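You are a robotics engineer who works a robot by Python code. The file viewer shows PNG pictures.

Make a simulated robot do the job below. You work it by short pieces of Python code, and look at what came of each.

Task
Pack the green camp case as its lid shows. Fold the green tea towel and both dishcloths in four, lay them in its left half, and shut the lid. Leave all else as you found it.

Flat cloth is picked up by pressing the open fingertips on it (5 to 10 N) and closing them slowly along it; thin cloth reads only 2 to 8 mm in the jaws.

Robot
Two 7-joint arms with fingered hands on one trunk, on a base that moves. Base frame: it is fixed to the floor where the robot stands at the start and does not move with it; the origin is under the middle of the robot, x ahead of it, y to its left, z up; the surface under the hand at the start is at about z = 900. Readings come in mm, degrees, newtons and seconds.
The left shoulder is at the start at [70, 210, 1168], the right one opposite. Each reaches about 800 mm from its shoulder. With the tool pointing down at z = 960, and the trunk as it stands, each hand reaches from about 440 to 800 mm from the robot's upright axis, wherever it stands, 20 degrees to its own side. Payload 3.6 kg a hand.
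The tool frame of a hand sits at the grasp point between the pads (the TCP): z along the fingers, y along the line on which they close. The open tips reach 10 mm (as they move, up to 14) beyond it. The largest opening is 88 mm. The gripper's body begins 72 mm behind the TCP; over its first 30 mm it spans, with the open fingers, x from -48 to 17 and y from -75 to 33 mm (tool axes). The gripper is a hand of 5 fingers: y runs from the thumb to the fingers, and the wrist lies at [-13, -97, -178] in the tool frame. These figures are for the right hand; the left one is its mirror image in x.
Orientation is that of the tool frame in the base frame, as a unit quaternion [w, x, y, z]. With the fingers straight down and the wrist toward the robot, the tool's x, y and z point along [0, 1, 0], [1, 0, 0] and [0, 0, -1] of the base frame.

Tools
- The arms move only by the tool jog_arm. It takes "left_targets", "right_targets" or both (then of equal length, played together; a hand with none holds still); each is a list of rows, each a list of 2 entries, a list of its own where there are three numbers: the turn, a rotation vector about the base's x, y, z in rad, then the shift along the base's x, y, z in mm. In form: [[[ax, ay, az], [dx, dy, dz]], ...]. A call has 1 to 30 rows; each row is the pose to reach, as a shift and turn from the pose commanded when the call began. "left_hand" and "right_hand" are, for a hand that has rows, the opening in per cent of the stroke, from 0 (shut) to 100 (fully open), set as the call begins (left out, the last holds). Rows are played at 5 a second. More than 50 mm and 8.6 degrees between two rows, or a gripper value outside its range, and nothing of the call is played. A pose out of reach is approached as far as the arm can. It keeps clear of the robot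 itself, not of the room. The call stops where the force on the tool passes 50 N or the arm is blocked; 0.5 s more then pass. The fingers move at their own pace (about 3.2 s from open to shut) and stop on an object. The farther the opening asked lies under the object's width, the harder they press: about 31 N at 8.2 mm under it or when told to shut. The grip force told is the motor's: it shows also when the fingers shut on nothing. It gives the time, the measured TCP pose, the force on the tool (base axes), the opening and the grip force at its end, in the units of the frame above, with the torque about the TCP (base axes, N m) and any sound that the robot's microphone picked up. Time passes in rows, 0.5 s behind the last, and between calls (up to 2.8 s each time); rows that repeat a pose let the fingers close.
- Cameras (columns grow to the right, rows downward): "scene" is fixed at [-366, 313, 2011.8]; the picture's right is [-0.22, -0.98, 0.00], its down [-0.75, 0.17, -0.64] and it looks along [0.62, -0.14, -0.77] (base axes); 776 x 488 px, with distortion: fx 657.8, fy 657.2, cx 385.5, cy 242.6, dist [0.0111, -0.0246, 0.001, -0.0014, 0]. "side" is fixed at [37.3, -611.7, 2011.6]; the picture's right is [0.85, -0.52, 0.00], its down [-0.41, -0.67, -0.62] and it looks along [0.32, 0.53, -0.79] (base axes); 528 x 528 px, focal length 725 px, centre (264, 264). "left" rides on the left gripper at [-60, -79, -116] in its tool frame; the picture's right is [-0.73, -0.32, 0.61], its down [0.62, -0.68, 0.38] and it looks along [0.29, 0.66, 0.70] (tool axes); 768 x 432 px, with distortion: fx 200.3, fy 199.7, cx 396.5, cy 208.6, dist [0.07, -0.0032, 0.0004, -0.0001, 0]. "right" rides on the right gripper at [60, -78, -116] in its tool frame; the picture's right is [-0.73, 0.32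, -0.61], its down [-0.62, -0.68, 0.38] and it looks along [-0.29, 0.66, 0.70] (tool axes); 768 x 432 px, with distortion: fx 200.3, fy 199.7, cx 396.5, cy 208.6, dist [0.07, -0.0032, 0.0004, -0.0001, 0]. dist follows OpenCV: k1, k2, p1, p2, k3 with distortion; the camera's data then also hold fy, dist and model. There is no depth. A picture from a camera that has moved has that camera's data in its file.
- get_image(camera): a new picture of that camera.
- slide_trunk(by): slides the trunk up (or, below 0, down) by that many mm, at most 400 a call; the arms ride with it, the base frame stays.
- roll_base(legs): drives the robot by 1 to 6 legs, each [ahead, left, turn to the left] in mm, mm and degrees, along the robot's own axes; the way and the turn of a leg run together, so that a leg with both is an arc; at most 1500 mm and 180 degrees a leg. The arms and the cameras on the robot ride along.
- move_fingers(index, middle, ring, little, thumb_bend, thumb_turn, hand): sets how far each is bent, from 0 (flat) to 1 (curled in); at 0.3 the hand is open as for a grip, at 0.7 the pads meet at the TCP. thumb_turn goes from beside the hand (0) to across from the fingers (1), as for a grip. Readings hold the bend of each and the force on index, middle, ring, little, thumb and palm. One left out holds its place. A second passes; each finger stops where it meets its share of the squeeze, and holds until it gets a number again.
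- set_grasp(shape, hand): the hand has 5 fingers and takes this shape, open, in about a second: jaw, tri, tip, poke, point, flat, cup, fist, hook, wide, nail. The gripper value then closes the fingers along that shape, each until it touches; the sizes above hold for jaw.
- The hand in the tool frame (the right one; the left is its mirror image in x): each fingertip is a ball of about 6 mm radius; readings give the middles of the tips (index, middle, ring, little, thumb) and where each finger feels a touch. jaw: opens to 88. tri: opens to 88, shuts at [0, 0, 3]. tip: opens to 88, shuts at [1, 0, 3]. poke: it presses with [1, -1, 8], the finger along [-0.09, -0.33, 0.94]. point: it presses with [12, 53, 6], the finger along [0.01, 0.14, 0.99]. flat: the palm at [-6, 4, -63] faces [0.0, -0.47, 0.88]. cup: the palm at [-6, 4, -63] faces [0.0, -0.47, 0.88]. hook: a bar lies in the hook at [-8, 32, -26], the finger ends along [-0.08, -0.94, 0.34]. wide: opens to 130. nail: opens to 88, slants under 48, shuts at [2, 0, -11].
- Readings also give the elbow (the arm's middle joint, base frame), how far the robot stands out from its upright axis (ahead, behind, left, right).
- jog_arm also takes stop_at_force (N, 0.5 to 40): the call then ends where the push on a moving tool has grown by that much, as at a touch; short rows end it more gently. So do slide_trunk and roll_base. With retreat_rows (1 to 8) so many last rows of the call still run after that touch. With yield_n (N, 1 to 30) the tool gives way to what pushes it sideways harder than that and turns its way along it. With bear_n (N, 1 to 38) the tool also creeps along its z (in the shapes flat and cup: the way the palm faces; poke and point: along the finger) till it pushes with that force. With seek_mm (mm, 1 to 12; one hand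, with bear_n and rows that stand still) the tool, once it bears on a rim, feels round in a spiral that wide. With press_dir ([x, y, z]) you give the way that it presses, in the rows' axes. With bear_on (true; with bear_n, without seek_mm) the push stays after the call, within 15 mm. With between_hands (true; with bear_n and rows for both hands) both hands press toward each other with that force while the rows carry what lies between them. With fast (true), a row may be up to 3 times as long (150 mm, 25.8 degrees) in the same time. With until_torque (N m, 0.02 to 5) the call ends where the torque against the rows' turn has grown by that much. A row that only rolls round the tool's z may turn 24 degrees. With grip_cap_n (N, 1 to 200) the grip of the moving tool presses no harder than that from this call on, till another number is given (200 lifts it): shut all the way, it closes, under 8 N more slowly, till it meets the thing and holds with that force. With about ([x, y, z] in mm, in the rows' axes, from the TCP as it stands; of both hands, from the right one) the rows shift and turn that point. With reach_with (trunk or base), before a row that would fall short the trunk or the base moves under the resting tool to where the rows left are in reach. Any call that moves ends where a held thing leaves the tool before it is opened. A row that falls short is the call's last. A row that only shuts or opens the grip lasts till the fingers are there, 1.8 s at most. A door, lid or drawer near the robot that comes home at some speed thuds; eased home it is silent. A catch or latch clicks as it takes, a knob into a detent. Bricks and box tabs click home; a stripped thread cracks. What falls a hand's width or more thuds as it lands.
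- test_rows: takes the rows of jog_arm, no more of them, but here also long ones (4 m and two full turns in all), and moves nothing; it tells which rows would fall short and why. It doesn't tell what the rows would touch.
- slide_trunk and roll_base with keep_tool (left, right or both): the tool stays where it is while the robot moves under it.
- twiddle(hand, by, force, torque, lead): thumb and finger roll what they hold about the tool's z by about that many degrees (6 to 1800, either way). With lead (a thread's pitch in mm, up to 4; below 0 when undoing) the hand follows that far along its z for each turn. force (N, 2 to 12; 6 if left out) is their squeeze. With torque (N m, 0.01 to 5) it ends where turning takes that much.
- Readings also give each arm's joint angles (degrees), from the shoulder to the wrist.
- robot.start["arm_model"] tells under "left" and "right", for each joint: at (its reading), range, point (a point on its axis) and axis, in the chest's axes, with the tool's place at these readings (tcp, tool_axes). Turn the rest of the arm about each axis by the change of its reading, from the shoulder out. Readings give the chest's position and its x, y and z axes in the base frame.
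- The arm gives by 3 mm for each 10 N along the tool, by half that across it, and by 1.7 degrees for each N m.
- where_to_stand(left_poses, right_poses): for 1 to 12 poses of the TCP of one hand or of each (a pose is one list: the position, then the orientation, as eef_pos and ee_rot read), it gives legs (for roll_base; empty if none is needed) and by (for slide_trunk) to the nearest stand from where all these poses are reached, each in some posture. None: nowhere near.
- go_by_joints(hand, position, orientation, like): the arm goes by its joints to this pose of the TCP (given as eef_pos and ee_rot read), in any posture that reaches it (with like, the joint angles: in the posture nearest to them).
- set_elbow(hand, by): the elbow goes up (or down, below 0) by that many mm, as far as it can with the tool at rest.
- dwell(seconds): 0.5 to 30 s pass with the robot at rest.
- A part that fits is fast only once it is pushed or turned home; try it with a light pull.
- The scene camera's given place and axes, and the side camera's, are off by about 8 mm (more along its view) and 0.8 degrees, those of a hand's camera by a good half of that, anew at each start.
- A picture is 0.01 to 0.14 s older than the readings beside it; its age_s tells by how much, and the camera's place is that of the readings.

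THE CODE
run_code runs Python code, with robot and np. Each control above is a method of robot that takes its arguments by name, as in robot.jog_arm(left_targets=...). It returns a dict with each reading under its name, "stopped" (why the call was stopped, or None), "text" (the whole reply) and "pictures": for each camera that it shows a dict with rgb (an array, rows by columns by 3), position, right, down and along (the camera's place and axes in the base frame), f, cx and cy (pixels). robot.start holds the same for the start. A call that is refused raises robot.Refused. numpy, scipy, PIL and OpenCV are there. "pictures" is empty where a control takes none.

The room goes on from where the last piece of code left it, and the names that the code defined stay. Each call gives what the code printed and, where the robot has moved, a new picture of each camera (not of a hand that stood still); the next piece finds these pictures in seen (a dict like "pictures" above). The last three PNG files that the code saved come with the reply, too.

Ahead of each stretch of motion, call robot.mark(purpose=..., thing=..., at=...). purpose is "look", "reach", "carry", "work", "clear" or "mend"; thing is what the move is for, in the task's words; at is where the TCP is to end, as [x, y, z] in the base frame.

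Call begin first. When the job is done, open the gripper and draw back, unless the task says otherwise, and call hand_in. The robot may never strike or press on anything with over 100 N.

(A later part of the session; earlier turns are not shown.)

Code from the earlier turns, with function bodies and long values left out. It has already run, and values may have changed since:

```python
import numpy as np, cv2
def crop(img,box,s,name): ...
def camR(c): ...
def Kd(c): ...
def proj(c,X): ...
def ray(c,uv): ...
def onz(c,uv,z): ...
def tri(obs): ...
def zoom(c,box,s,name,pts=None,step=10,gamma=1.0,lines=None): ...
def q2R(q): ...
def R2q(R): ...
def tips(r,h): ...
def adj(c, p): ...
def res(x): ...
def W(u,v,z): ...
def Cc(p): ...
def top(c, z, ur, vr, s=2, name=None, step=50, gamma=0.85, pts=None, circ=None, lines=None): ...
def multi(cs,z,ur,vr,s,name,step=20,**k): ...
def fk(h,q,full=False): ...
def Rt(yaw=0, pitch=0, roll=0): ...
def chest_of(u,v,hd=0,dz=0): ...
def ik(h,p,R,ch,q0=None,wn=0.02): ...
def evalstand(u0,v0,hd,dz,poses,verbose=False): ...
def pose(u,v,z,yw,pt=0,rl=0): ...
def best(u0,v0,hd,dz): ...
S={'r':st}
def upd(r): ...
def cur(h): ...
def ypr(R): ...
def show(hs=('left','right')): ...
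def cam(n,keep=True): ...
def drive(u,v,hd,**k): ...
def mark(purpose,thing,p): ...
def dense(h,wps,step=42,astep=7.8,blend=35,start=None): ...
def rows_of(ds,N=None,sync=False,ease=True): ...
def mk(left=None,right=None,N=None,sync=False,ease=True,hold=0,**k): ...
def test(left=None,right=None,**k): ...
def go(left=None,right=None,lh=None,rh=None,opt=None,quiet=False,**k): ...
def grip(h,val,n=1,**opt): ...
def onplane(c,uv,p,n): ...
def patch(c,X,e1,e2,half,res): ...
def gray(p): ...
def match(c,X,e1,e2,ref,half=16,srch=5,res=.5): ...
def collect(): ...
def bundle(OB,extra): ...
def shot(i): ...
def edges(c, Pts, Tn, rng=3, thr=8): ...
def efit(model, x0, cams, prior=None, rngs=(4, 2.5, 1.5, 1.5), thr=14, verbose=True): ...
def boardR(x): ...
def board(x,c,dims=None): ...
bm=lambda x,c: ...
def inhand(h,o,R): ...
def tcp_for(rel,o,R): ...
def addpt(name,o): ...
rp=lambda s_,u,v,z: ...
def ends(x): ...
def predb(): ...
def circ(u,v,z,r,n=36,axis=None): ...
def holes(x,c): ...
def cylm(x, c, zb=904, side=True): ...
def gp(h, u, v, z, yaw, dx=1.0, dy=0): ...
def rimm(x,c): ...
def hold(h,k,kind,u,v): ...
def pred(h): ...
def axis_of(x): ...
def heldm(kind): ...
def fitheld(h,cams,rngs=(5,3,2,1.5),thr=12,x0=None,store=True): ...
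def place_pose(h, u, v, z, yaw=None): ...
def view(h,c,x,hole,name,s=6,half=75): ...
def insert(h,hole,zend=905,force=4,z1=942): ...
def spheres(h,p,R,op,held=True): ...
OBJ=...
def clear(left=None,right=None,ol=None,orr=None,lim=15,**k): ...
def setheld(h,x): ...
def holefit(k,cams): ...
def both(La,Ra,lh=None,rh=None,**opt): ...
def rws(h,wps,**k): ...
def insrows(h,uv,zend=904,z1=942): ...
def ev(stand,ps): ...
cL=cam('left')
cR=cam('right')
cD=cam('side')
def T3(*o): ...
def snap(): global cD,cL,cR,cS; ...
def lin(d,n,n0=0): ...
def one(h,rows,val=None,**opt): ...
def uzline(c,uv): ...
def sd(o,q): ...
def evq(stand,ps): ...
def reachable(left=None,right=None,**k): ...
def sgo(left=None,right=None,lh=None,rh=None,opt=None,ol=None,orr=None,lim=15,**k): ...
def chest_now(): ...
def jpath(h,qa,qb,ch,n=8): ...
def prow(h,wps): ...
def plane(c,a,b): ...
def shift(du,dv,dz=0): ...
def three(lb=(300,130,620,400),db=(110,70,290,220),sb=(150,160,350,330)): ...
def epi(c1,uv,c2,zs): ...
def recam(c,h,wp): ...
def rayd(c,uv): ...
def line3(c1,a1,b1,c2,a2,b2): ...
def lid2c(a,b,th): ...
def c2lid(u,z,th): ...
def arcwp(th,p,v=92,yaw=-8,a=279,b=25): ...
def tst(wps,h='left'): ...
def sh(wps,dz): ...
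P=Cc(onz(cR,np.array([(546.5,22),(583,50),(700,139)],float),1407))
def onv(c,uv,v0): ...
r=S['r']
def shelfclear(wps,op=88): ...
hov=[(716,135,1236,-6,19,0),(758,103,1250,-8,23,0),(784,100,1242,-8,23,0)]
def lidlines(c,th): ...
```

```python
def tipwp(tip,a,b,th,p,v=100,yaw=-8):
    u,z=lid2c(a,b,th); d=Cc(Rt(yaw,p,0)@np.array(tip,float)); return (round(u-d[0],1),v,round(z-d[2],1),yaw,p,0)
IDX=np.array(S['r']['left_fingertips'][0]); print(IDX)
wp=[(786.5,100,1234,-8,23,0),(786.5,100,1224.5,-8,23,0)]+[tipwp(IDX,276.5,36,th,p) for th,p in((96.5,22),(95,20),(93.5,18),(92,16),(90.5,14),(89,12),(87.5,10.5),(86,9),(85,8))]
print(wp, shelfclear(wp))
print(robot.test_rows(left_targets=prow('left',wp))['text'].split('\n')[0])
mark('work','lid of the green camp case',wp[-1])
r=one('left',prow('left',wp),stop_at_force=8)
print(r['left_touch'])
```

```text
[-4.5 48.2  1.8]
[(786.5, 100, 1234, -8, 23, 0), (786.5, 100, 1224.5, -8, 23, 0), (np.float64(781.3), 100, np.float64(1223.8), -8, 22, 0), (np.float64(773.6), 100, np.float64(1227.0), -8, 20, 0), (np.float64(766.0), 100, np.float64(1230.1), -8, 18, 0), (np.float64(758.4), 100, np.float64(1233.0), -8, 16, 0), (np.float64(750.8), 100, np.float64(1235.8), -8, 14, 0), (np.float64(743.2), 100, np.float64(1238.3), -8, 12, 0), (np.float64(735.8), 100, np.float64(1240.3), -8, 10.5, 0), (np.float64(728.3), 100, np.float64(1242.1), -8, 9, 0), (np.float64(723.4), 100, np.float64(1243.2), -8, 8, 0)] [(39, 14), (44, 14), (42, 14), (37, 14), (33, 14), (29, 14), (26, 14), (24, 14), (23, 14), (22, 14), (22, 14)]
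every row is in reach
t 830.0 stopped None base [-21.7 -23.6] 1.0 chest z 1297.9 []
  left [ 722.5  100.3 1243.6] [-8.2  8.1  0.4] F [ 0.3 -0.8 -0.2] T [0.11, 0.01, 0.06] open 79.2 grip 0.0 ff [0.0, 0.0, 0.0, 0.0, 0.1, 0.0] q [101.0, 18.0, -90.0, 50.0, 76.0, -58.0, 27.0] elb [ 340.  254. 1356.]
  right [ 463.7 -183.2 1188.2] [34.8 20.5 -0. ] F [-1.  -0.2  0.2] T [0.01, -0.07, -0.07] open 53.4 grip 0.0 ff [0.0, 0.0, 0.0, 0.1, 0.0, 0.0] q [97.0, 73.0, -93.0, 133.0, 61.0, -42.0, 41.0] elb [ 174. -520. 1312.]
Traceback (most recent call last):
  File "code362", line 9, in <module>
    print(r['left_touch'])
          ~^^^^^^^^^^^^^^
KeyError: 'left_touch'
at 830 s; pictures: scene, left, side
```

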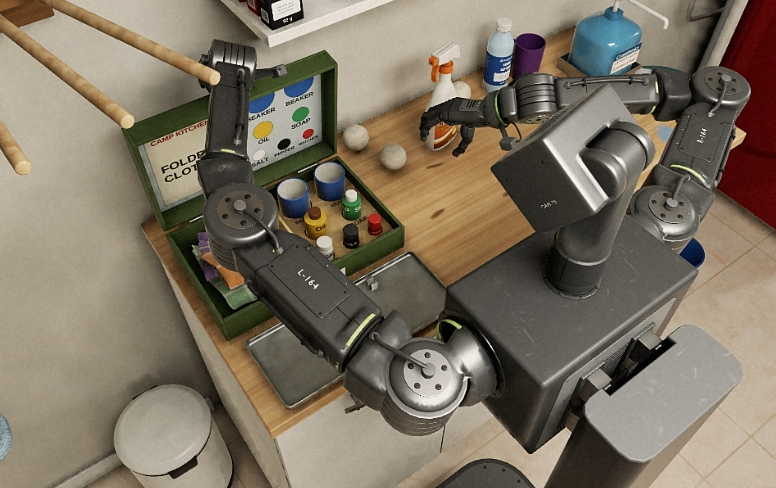

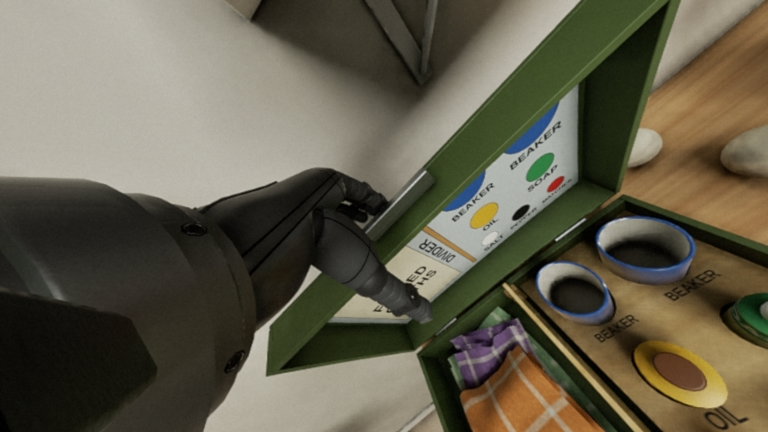

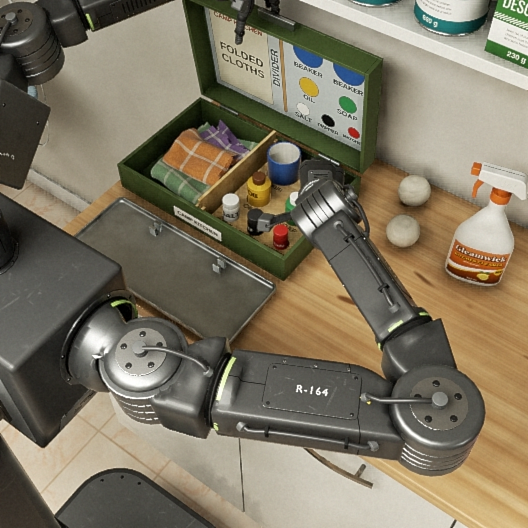

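```python
snap()
print(Cc(tips(S['r'],'left')).round(1)); print(np.round(S['r']['left_fingertips'],1))
print(S['r']['text'][:1500])
th=84
zoom(cL,(330,140,500,290),7,'l.png',step=10,gamma=0.7,lines=lidlines(cL,th),pts=proj(cL,tips(S['r'],'left')))
zoom(cR,(330,20,480,190),7,'r.png',step=10,gamma=0.7,lines=lidlines(cR,th),pts=proj(cR,tips(S['r'],'left')))
zoom(cL,(200,0,768,432),2,'l2.png',step=50,gamma=0.7,lines=lidlines(cL,th))
```

```text
[[ 761.7   89.9 1244.7]
 [ 772.9  101.8 1247.8]
 [ 776.1  115.6 1250.5]
 [ 771.4  129.9 1266.2]
 [ 673.1  107.7 1235.7]]
[[ -4.8  40.    4.6]
 [  8.6  49.7   2.9]
 [ 22.7  51.3   0.5]
 [ 36.3  46.9 -15.9]
 [  0.2 -50.6   0.7]]
time: 830.0
left_eef_pos: [628.5, 370.3, 1243.6]
left_ee_rot: [0.041, 0.611, 0.788, 0.058]
left_force: [0.6, -0.6, -0.2]
left_ft_torque: [0.1, 0.05, 0.06]
left_opening: 79.2
left_gripper_force: 0.0
left_shape: jaw
left_bend: [0.38, 0.3, 0.3, 0.31, 0.35, 0.97]
left_finger forces: [0.0, 0.0, 0.0, 0.0, 0.1, 0.0]
left_fingertips: [[-4.8, 40.0, 4.6], [8.6, 49.7, 2.9], [22.7, 51.3, 0.5], [36.3, 46.9, -15.9], [0.2, -50.6, 0.7]]
left_joint angles: [101.2, 17.9, -89.8, 49.6, 76.2, -58.4, 27.2]
left_elbow: [216.0, 365.0, 1356.0]
right_eef_pos: [498.5, 9.1, 1188.2]
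right_ee_rot: [0.05, 0.276, 0.944, 0.171]
right_force: [-0.8, -0.6, 0.2]
right_ft_torque: [0.04, -0.06, -0.07]
right_opening: 53.4
right_gripper_force: 0.0
right_shape: jaw
right_bend: [0.46, 0.46, 0.45, 0.47, 0.45, 0.99]
right_finger forces: [0.0, 0.0, 0.0, 0.1, 0.0, 0.0]
right_fingertips: [[4.7, 31.9, 2.5], [-8.8, 31.6, 3.4], [-22.7, 32.9, -0.5], [-34.9, 32.0, -8.5], [-0.1, -32.9, 2.8]]
right_joint angles: [97.2, 72.8, -92.7, 132.7, 60.8, -42.0, 40.8]
right_elbow: [360.0, -413.0, 1312.0]
left joints allow a turn about the tool's z of: [30.0, -50.0]
trunk travel left (down, up): [-834.0, 106.0]
robot x, y, heading: [-11.0, -30.1, 23.6]
stands out: [810.0, 270.0, 340.0, 560.0]
chest position: [-4.8, -32.9, 1297.9]
chest axes: [[0.9178, 0.3969, -0.0033], [-0.3969, 0.9178, 0.0007], [0.0033, 0.0006, 1.0]]
at 831 s; pictures: l.png, r.png, l2.png
```

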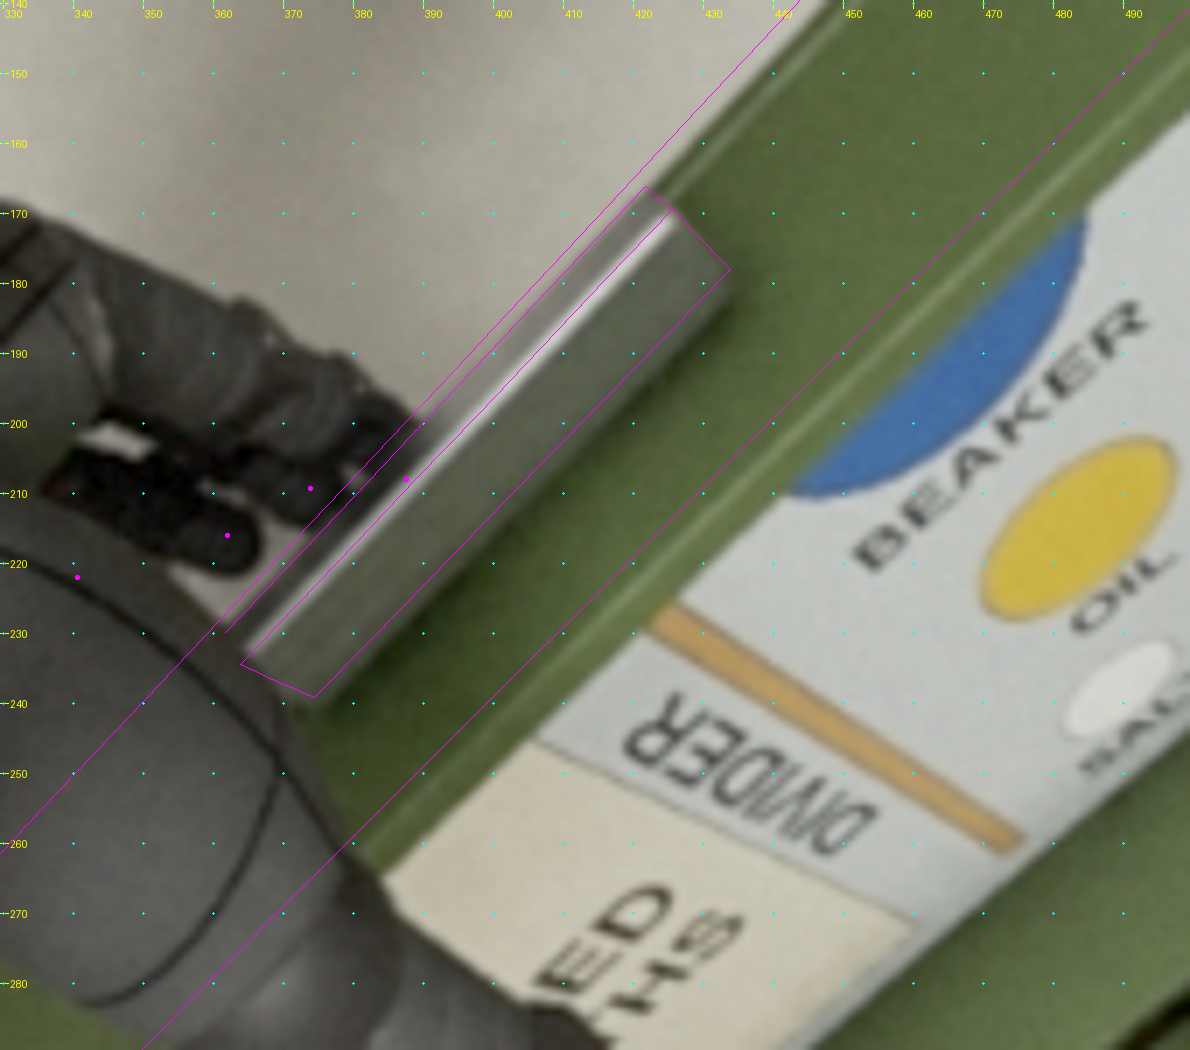

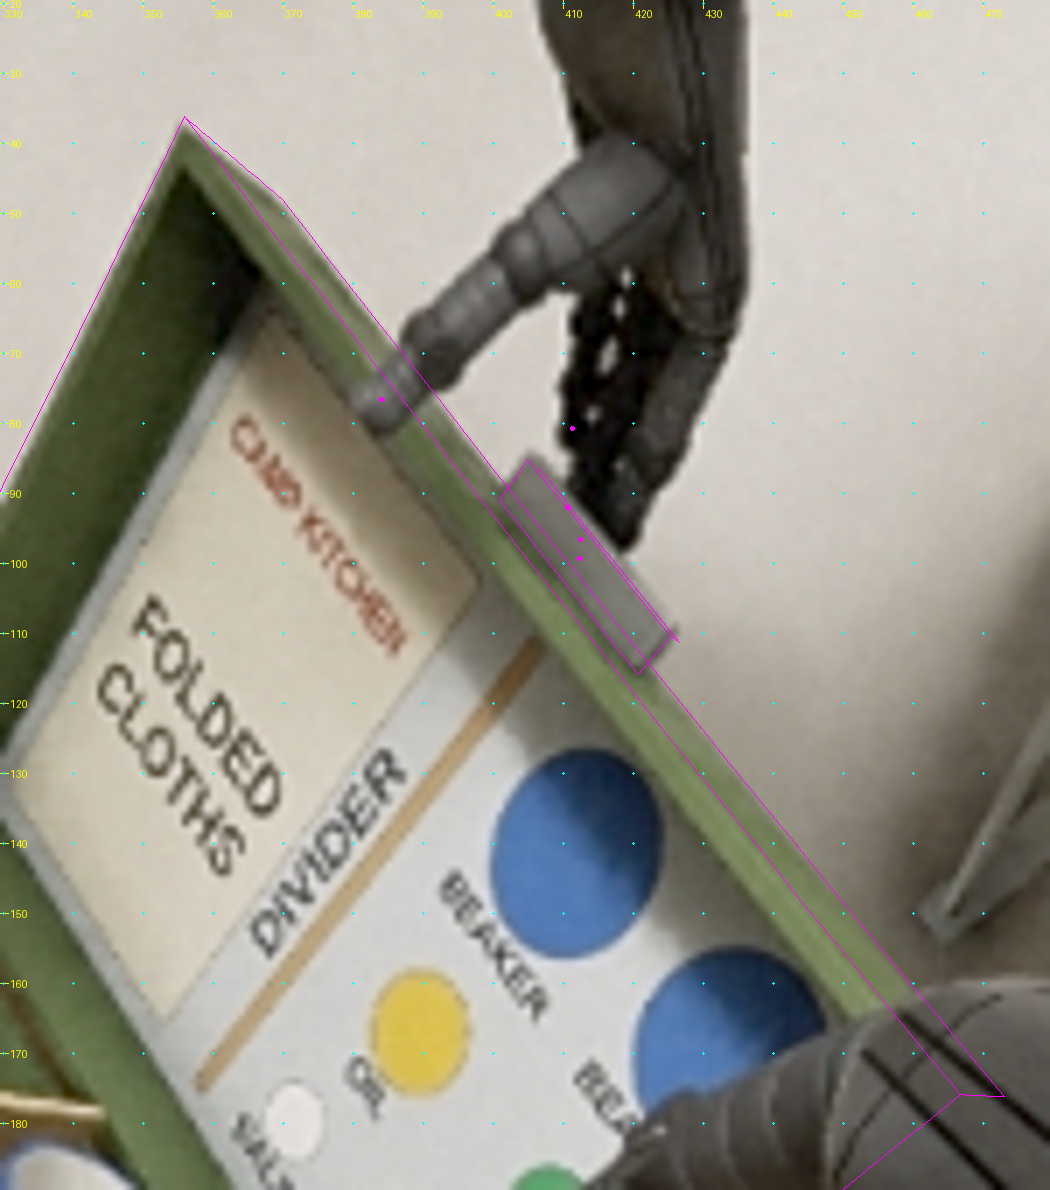

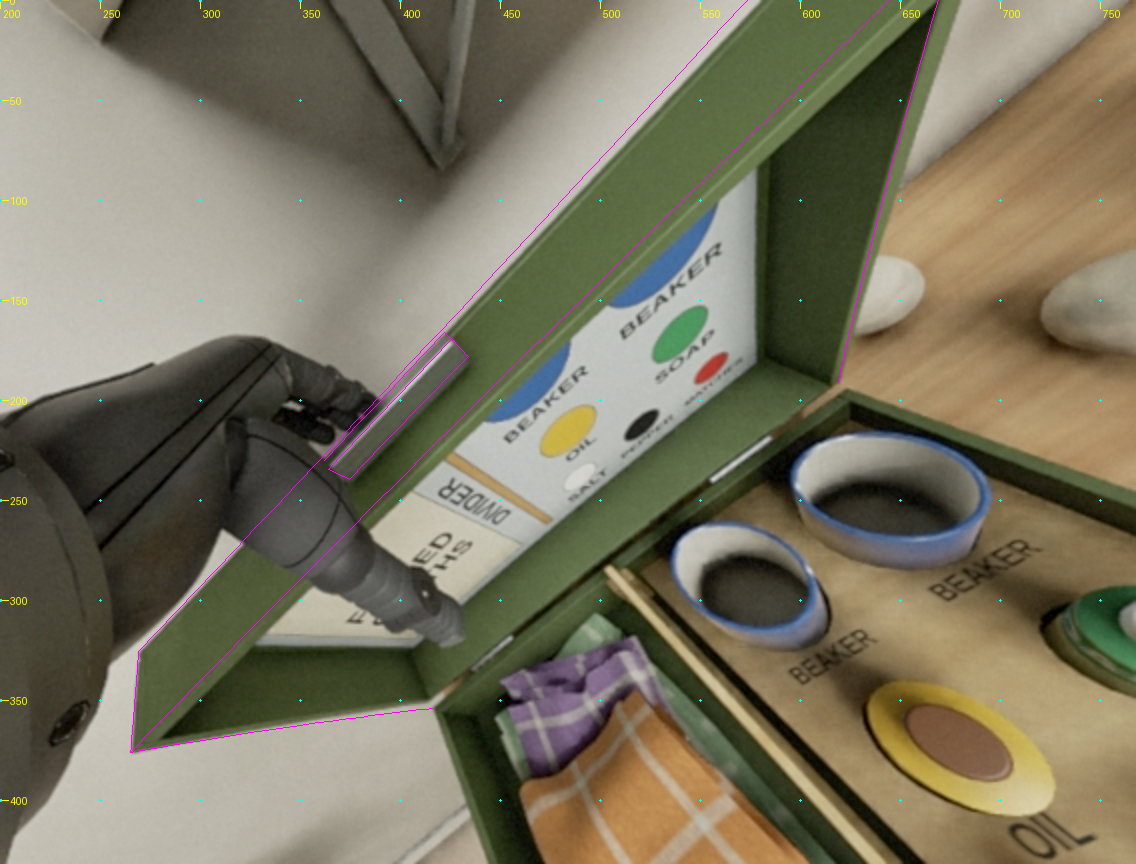

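```python
p0=np.array([722.8,1243.5]); p1=np.array([748,1250.0])
wp=[(p0[0]+(p1[0]-p0[0])*t,100,p0[1]+(p1[1]-p0[1])*t,-8,8-0.5*t,0) for t in np.linspace(0,1,13)[1:]]
wp+= [wp[-1]]*2
print(shelfclear(wp[-1:]),robot.test_rows(left_targets=prow('left',wp))['text'].split('\n')[0])
mark('reach','tab of the lid',wp[-1])
r=one('left',prow('left',wp),0,grip_cap_n=8)
snap()
print(Cc(tips(S['r'],'left')).round(1)); print(np.round(S['r']['left_fingertips'],1)); print(r.get('left_touch'))
th=82.5
zoom(cL,(330,160,500,310),7,'l.png',step=10,gamma=0.7,lines=lidlines(cL,th),pts=proj(cL,tips(S['r'],'left')))
zoom(cR,(350,30,470,160),8,'r.png',step=10,gamma=0.7,lines=lidlines(cR,th),pts=proj(cR,tips(S['r'],'left')))
```

```text
[(14, 15)] every row is in reach
t 834.1 stopped None base [-21.7 -23.6] 1.0 chest z 1297.9 []
  left [ 749.2   99.4 1250. ] [-7.8  7.5  0. ] F [-1.2 -0.5 -0.3] T [0.04, -0.13, 0.06] open 29.2 grip 0.0 ff [0.0, 0.0, 0.1, 0.0, 0.2, 0.0] q [101.0, 6.0, -86.0, 25.0, 81.0, -58.0, 12.0] elb [ 348.  192. 1357.]
  right [ 463.6 -183.4 1188.3] [34.8 20.6  0. ] F [-0.8 -0.   0.2] T [-0.0, -0.06, -0.09] open 53.4 grip 0.0 ff [0.0, 0.0, 0.0, 0.0, 0.0, 0.0] q [97.0, 73.0, -93.0, 133.0, 61.0, -42.0, 41.0] elb [ 174. -520. 1312.]
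[[ 795.    88.  1253.5]
 [ 759.   107.7 1247.5]
 [ 757.3  121.3 1250.5]
 [ 787.5  130.7 1265.3]
 [ 737.6  101.7 1245.9]]
[[ -5.1  46.9   2.7]
 [  9.5   8.2   3.6]
 [ 22.8   5.    0.2]
 [ 36.2  35.4 -10.8]
 [  0.7 -12.3   2.5]]
[None, None, None, None, [0.0, -6.7, 2.2]]
at 834 s; pictures: scene, left, side, l.png, r.png
```

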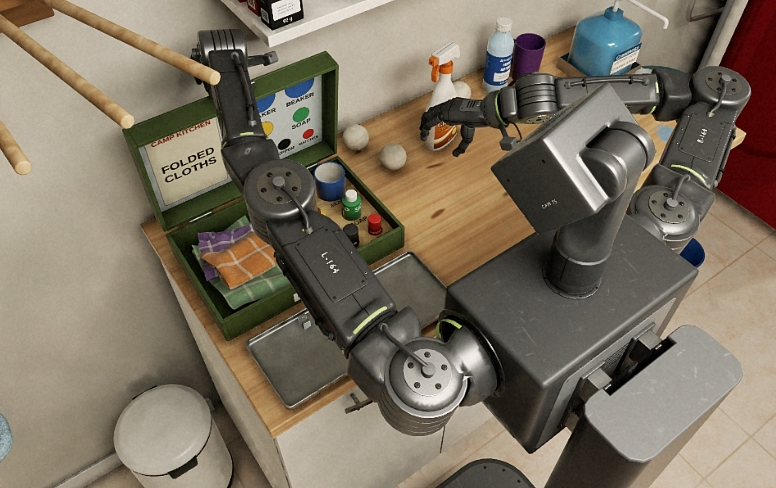

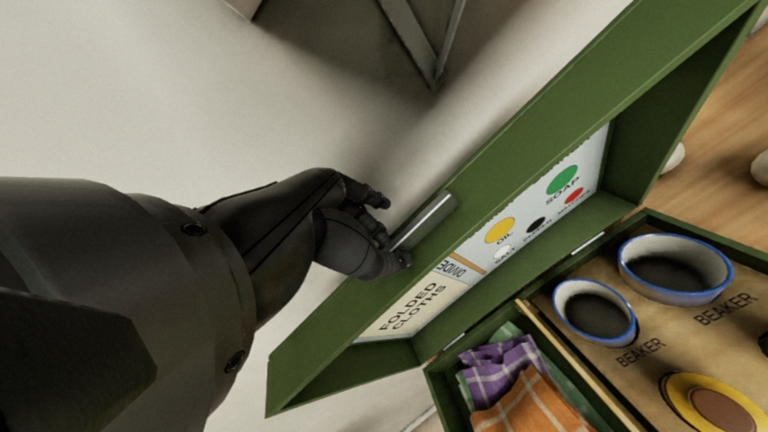

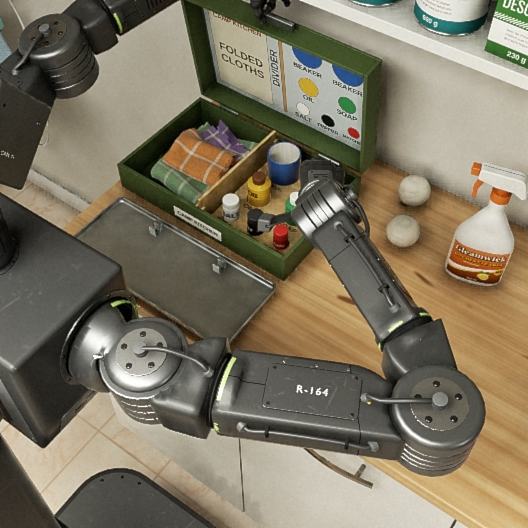

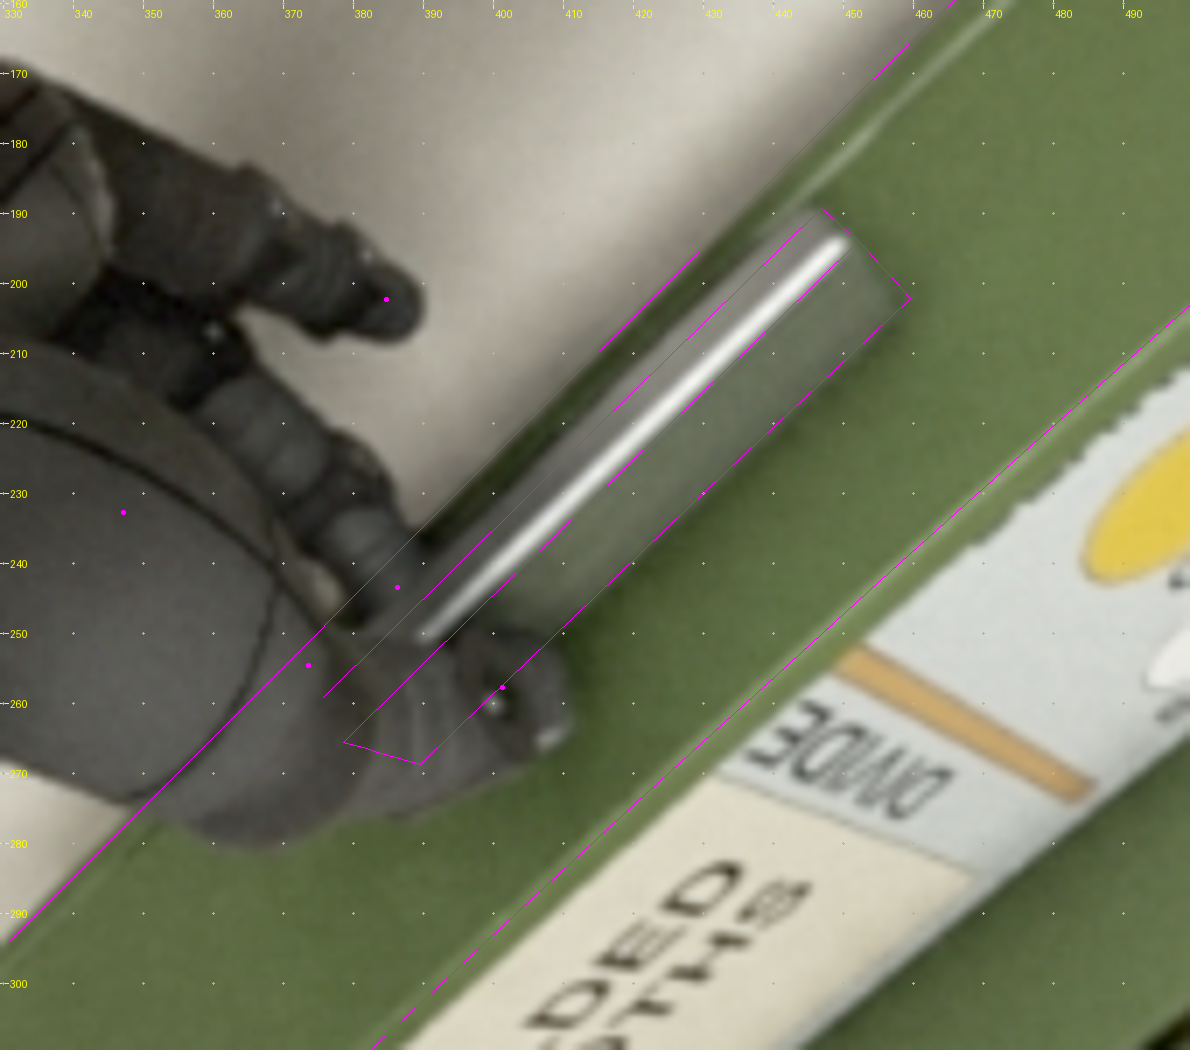

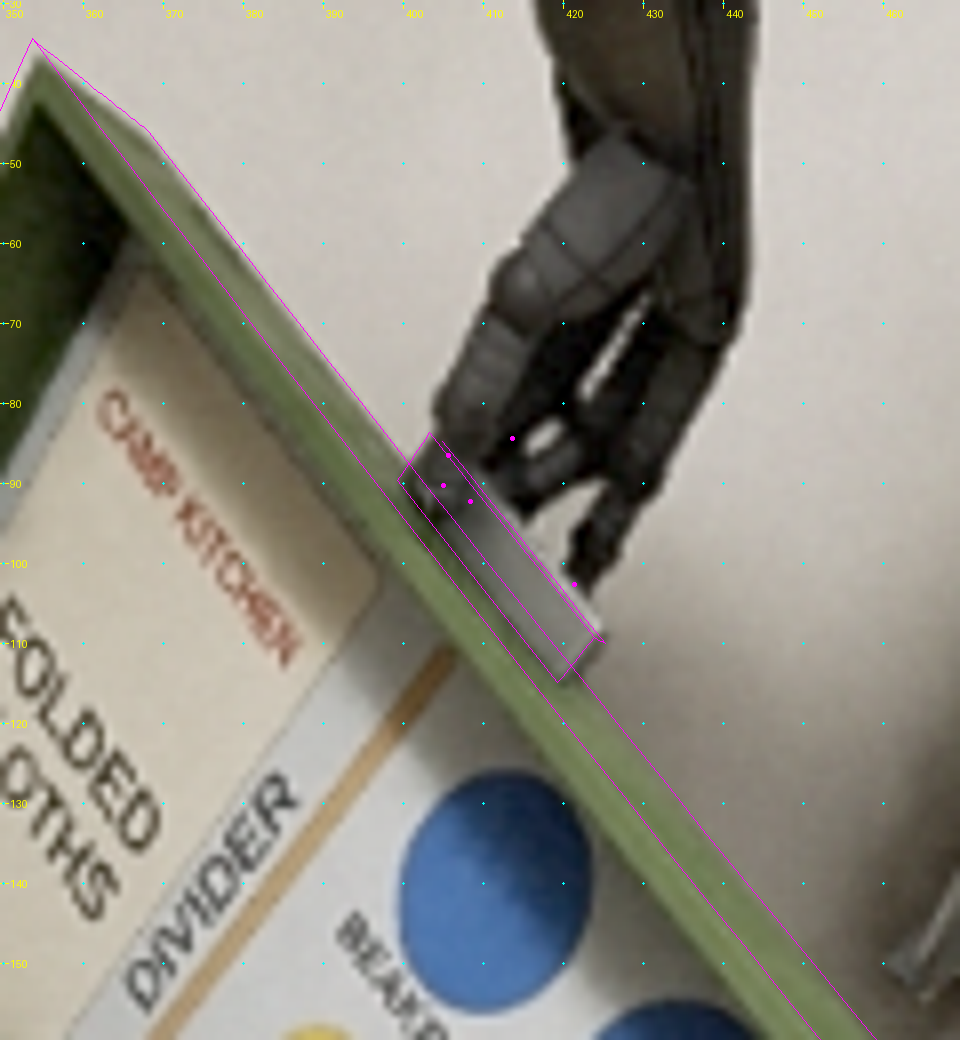

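```python
r=robot.get_image(camera='left'); print([k for k in r if k.startswith('left')]); print(r['text'][:900])
snap(); show()
zoom(cL,(330,160,500,310),7,'l.png',step=10,gamma=0.7,lines=lidlines(cL,th))
```

```text
[]
taken
t 834.1 stopped None base [-21.7 -23.6] 1.0 chest z 1297.9 []
  left [ 749.2   99.4 1250. ] [-7.8  7.5  0. ] F [-1.2 -0.5 -0.3] T [0.04, -0.13, 0.06] open 29.2 grip 0.0 ff [0.0, 0.0, 0.1, 0.0, 0.2, 0.0] q [101.0, 6.0, -86.0, 25.0, 81.0, -58.0, 12.0] elb [ 348.  192. 1357.]
  right [ 463.6 -183.4 1188.3] [34.8 20.6  0. ] F [-0.8 -0.   0.2] T [-0.0, -0.06, -0.09] open 53.4 grip 0.0 ff [0.0, 0.0, 0.0, 0.0, 0.0, 0.0] q [97.0, 73.0, -93.0, 133.0, 61.0, -42.0, 41.0] elb [ 174. -520. 1312.]
at 834 s; pictures: l.png
```

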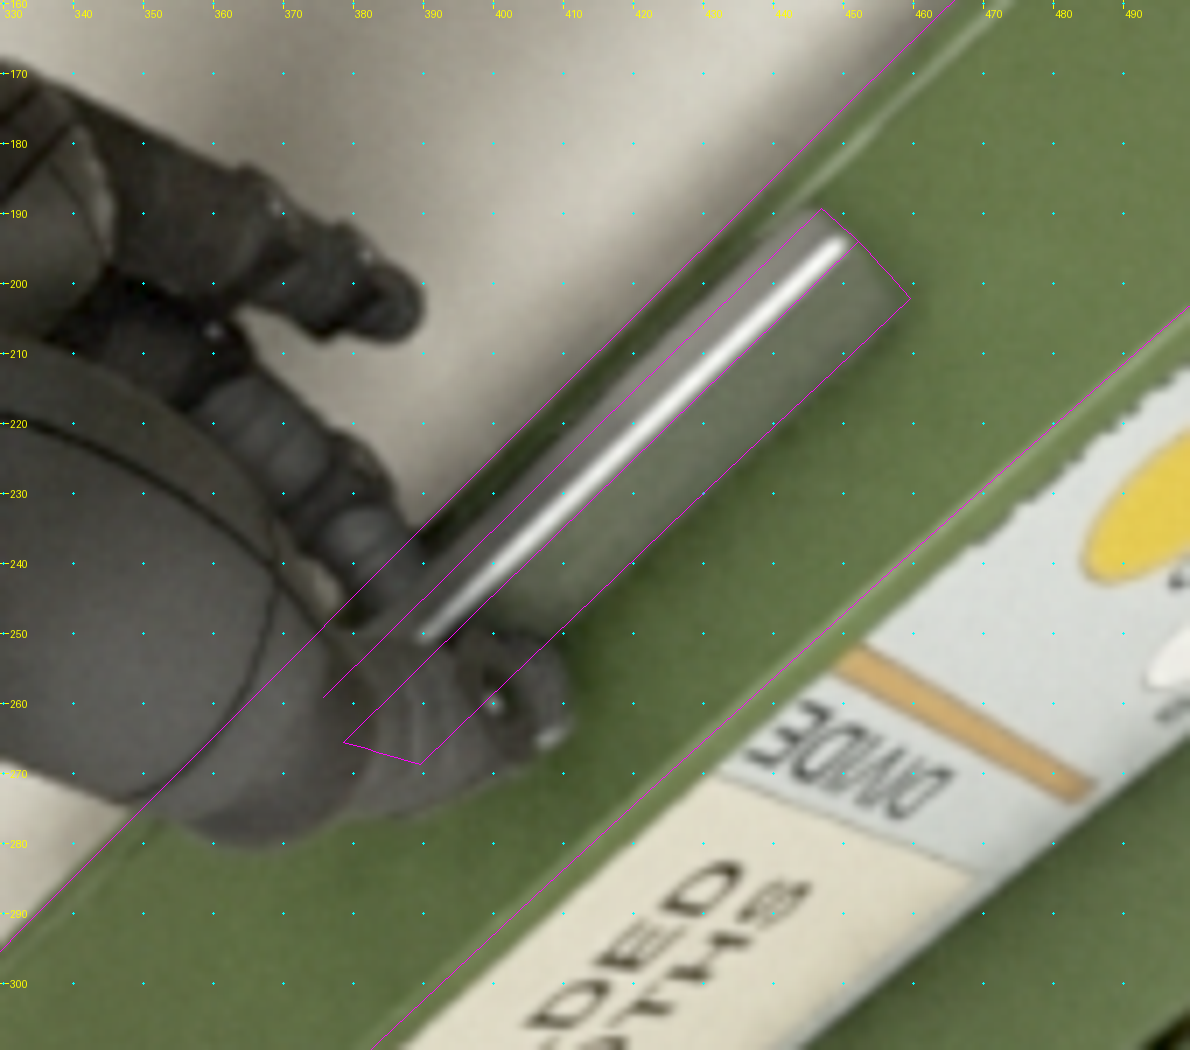

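```python
def pit(th): return float(np.interp(th,[0,8,15,25,35,82.5],[70,69,67,62,55,7.5]))
def aw(th): return arcwp(th,pit(th),v=100,yaw=-8,a=279.3,b=27.4)
full=[aw(t) for t in (82,80,75,70,65,60,55,50,45,40,35,30,25,20,15,10,5,2,0)]
print(robot.test_rows(left_targets=prow('left',full))['text'].split('\n')[0])
ths=[82.3,82,81.3,80,78,75.5,72.5,69,65.5,62,58.5,55,52,49.5,48]
wp=[aw(t) for t in ths]
print(shelfclear(wp,10))
mark('work','lid of the green camp case',aw(0))
r=one('left',prow('left',wp),0,grip_cap_n=8)
snap()
print(Cc(tips(S['r'],'left')).round(1)); print(np.round(S['r']['left_fingertips'],1)); print(r.get('left_touch'))
th=48
zoom(cL,(330,160,500,310),7,'l.png',step=10,gamma=0.7,lines=lidlines(cL,th),pts=proj(cL,tips(S['r'],'left')))
```

```text
every row is in reach
[(15, 15), (15, 15), (17, 15), (19, 15), (24, 15), (31, 15), (42, 13), (56, 13), (75, 13), (93, 12), (106, 11), (119, 11), (132, 11), (144, 11), (151, 11)]
t 837.8 stopped None base [-21.7 -23.6] 1.0 chest z 1298.6 []
  left [ 590.7  101.7 1194.8] [-8.  42.  -0.1] F [ 1.1 -1.2 -1.8] T [0.09, -0.25, 0.29] open 29.2 grip 8.1 ff [0.0, 3.2, 0.0, 0.1, 3.8, 0.0] q [87.0, 49.0, -94.0, 118.0, 6.0, -60.0, 89.0] elb [ 265.  400. 1287.]
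  right [ 464.  -182.3 1188.2] [35.  20.6 -0.1] F [-1.  -0.4  0. ] T [0.07, -0.09, -0.08] open 53.4 grip 0.0 ff [0.1, 0.1, 0.1, 0.1, 0.0, 0.1] q [97.0, 73.0, -93.0, 133.0, 61.0, -42.0, 41.0] elb [ 174. -520. 1312.]
[[ 622.6   91.6 1217.9]
 [ 598.8  110.2 1197.8]
 [ 609.9  122.6 1208.9]
 [ 614.7  134.9 1226.5]
 [ 585.   103.  1187.7]]
[[ -5.5  40.    4.9]
 [  9.5   7.    2.3]
 [ 23.4  21.4   0.2]
 [ 36.2  35.4 -10.8]
 [  0.5  -9.1   1.3]]
[None, [7.6, 3.1, 2.6], None, None, [0.3, -4.2, 1.0]]
at 838 s; pictures: scene, left, side, l.png
```

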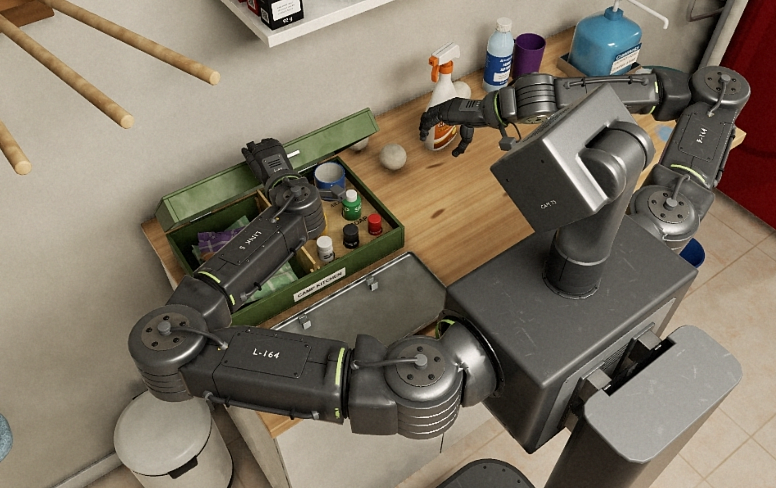

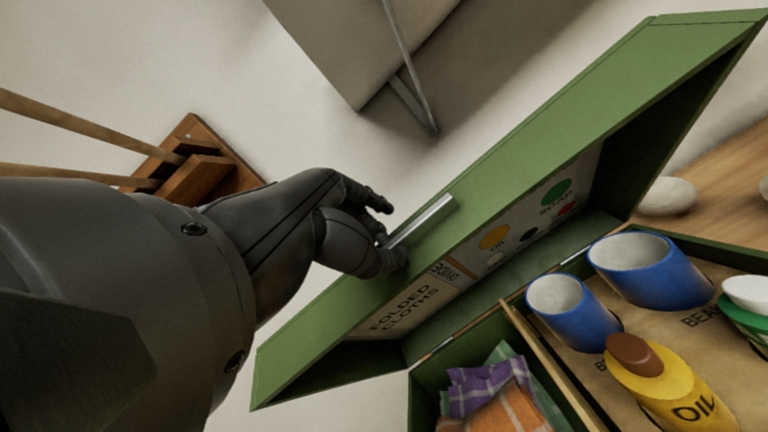

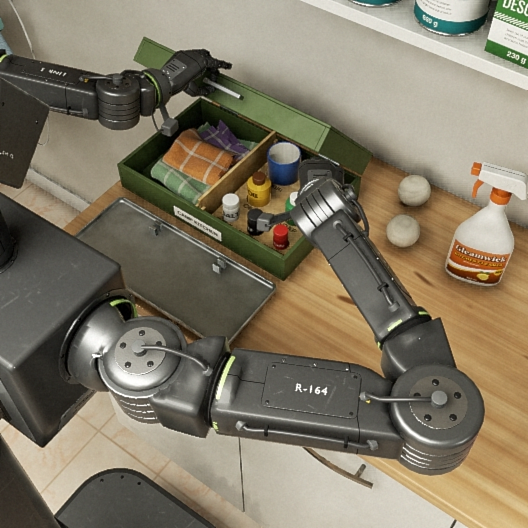

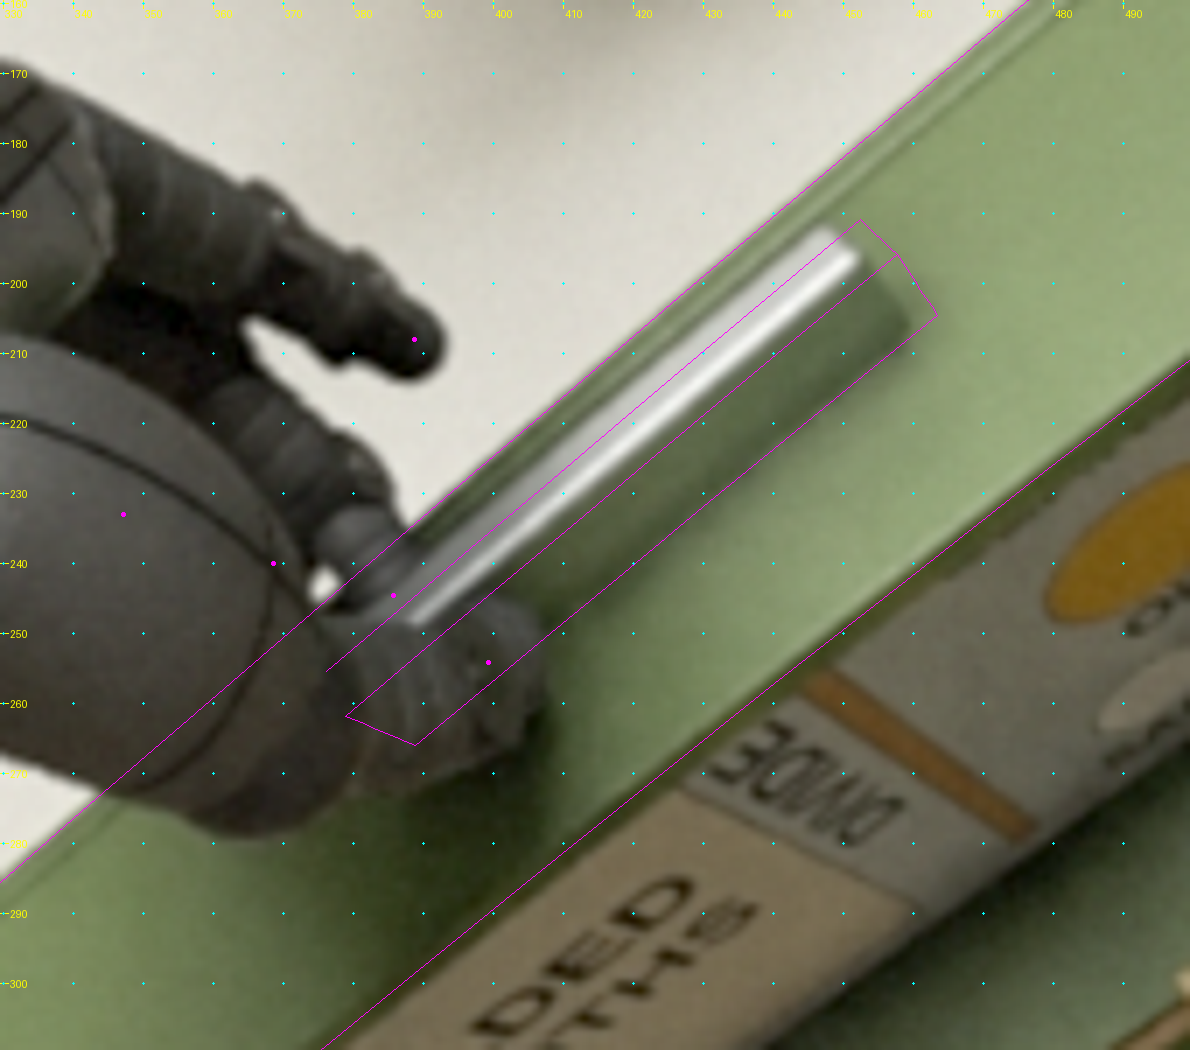

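```python
def aw2(th,yend=0,pend=70,aend=279.3):
    p=float(np.interp(th,[0,8,15,25,35,48],[pend,pend-1,pend-3,62,54.5,42])); y=float(np.interp(th,[15,48],[yend,-8])); a=float(np.interp(th,[0,25],[aend,279.3]))
    return arcwp(th,p,v=100.5,yaw=y,a=a,b=27.4)
for yend in (-8,-3,0,3):
    full=[aw2(t,yend) for t in (45,40,35,30,25,20,15,10,5,2,0)]
    t=robot.test_rows(left_targets=prow('left',full)); print(yend,t['text'][:700].replace('\n',' | '))
for k in ('lid','lidL','lidR'): OBJ.pop(k,None)
OBJ['tray']=('box',(308,478),(-128,265),916); OBJ['clips']=('box',(425,475),(-30,175),941); OBJ['top']=('box',(288,900),(-1100,330),902)
clear(left=[aw2(t,0) for t in (40,30,20,10,0)],ol=6,lim=40)
print([ (j['range']) for j in robot.start['arm_model']['left']['joints']] if 'joints' in robot.start['arm_model']['left'] else robot.start['arm_model']['left'].keys())
```

```text
-8 every row is in reach | left fingertips at the last pose, as now bent (base frame): [[424.0, 276.0, 1033.0], [408.0, 286.0, 1004.0], [406.0, 300.0, 1017.0], [399.0, 312.0, 1035.0], [403.0, 276.0, 988.0]]
-3 every row is in reach | left fingertips at the last pose, as now bent (base frame): [[424.0, 278.0, 1033.0], [407.0, 287.0, 1004.0], [404.0, 300.0, 1017.0], [396.0, 311.0, 1035.0], [403.0, 276.0, 988.0]]
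0 every row is in reach | left fingertips at the last pose, as now bent (base frame): [[424.0, 279.0, 1033.0], [407.0, 287.0, 1004.0], [403.0, 300.0, 1017.0], [394.0, 311.0, 1035.0], [403.0, 275.0, 988.0]]
3 every row is in reach | left fingertips at the last pose, as now bent (base frame): [[424.0, 280.0, 1033.0], [406.0, 287.0, 1004.0], [401.0, 300.0, 1017.0], [392.0, 310.0, 1035.0], [403.0, 275.0, 988.0]]
8 rows; hands apart 196 {('left', 'div'): (18.9, 8.0, 0.0), ('left', 'tray'): (12.5, 8.0, 14.0), ('left', 'wF'): (18.5, 8.0, 8.0), ('left', 'top'): (19.3, 8.0, 14.0), ('left', 'clips'): (29.4, 8.0, 10.0)}
every row is in reach
dict_keys(['at', 'range', 'point', 'axis', 'slides', 'tcp', 'tool_axes'])
at 838 s; pictures: scene, side
```

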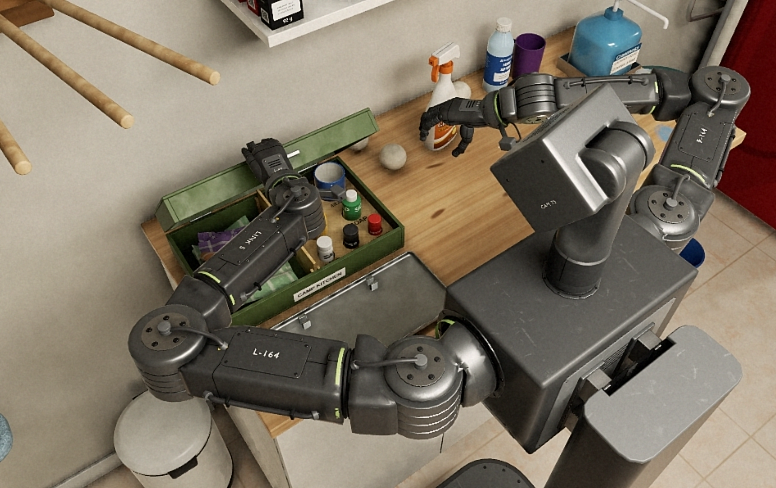

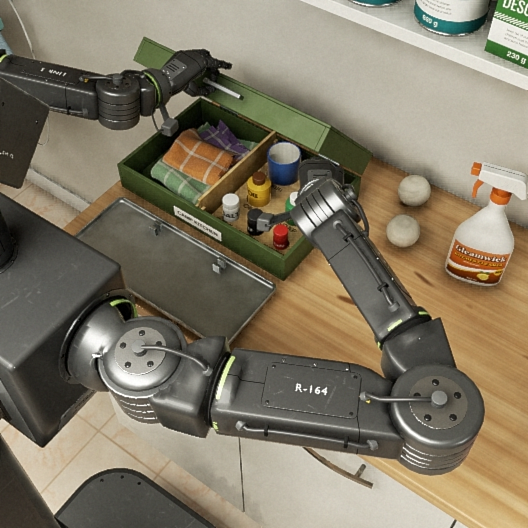

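```python
ths=[47,45,42,38.5,35,31.5,28,24.5,21,18,15,12.5,10.5,9]
A2=lambda t: aw2(t,-1,68,278.8)
wp=[A2(t) for t in ths]
print(robot.test_rows(left_targets=prow('left',wp+[A2(4),A2(0)]))['text'].split('\n')[0])
r=one('left',prow('left',wp))
snap()
print(Cc(tips(S['r'],'left')).round(1)); print(np.round(S['r']['left_fingertips'],1)); print(r.get('left_touch'))
th=9
zoom(cL,(330,160,500,310),7,'l.png',step=10,gamma=0.7,lines=lidlines(cL,th),pts=proj(cL,tips(S['r'],'left')))
zoom(cD,(40,80,380,340),4,'d.png',step=20,gamma=0.8)
```

```text
every row is in reach
t 841.2 stopped None base [-21.7 -23.6] 1.0 chest z 1299.3 []
  left [ 486.6  100.6 1040.1] [-1.5 66.9  0.4] F [-0.8 -0.3 -3.5] T [-0.03, -0.51, 0.51] open 28.5 grip 7.8 ff [0.0, 3.6, 0.0, 0.1, 5.3, 0.1] q [33.0, 44.0, -82.0, 115.0, -68.0, -75.0, 106.0] elb [ 179.  378. 1101.]
  right [ 463.7 -182.  1188.2] [35.  20.6 -0.1] F [-1.1 -0.2  0.4] T [-0.0, -0.09, -0.09] open 53.4 grip 0.0 ff [0.0, 0.1, 0.0, 0.0, 0.0, 0.1] q [97.0, 73.0, -93.0, 132.0, 60.0, -42.0, 41.0] elb [ 174. -520. 1312.]
[[ 506.7   94.6 1074.9]
 [ 491.   109.6 1045.5]
 [ 495.7  123.8 1059.8]
 [ 491.3  136.6 1077. ]
 [ 484.3  100.2 1029.8]]
[[ -5.5  40.    4.9]
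 [  9.1   6.6   1.7]
 [ 23.4  21.4   0.2]
 [ 36.2  35.4 -10.8]
 [ -0.5 -10.4   1.9]]
[None, [9.5, 4.4, 3.0], None, None, [-0.2, -6.3, 0.8]]
at 841 s; pictures: scene, left, side, l.png, d.png
```

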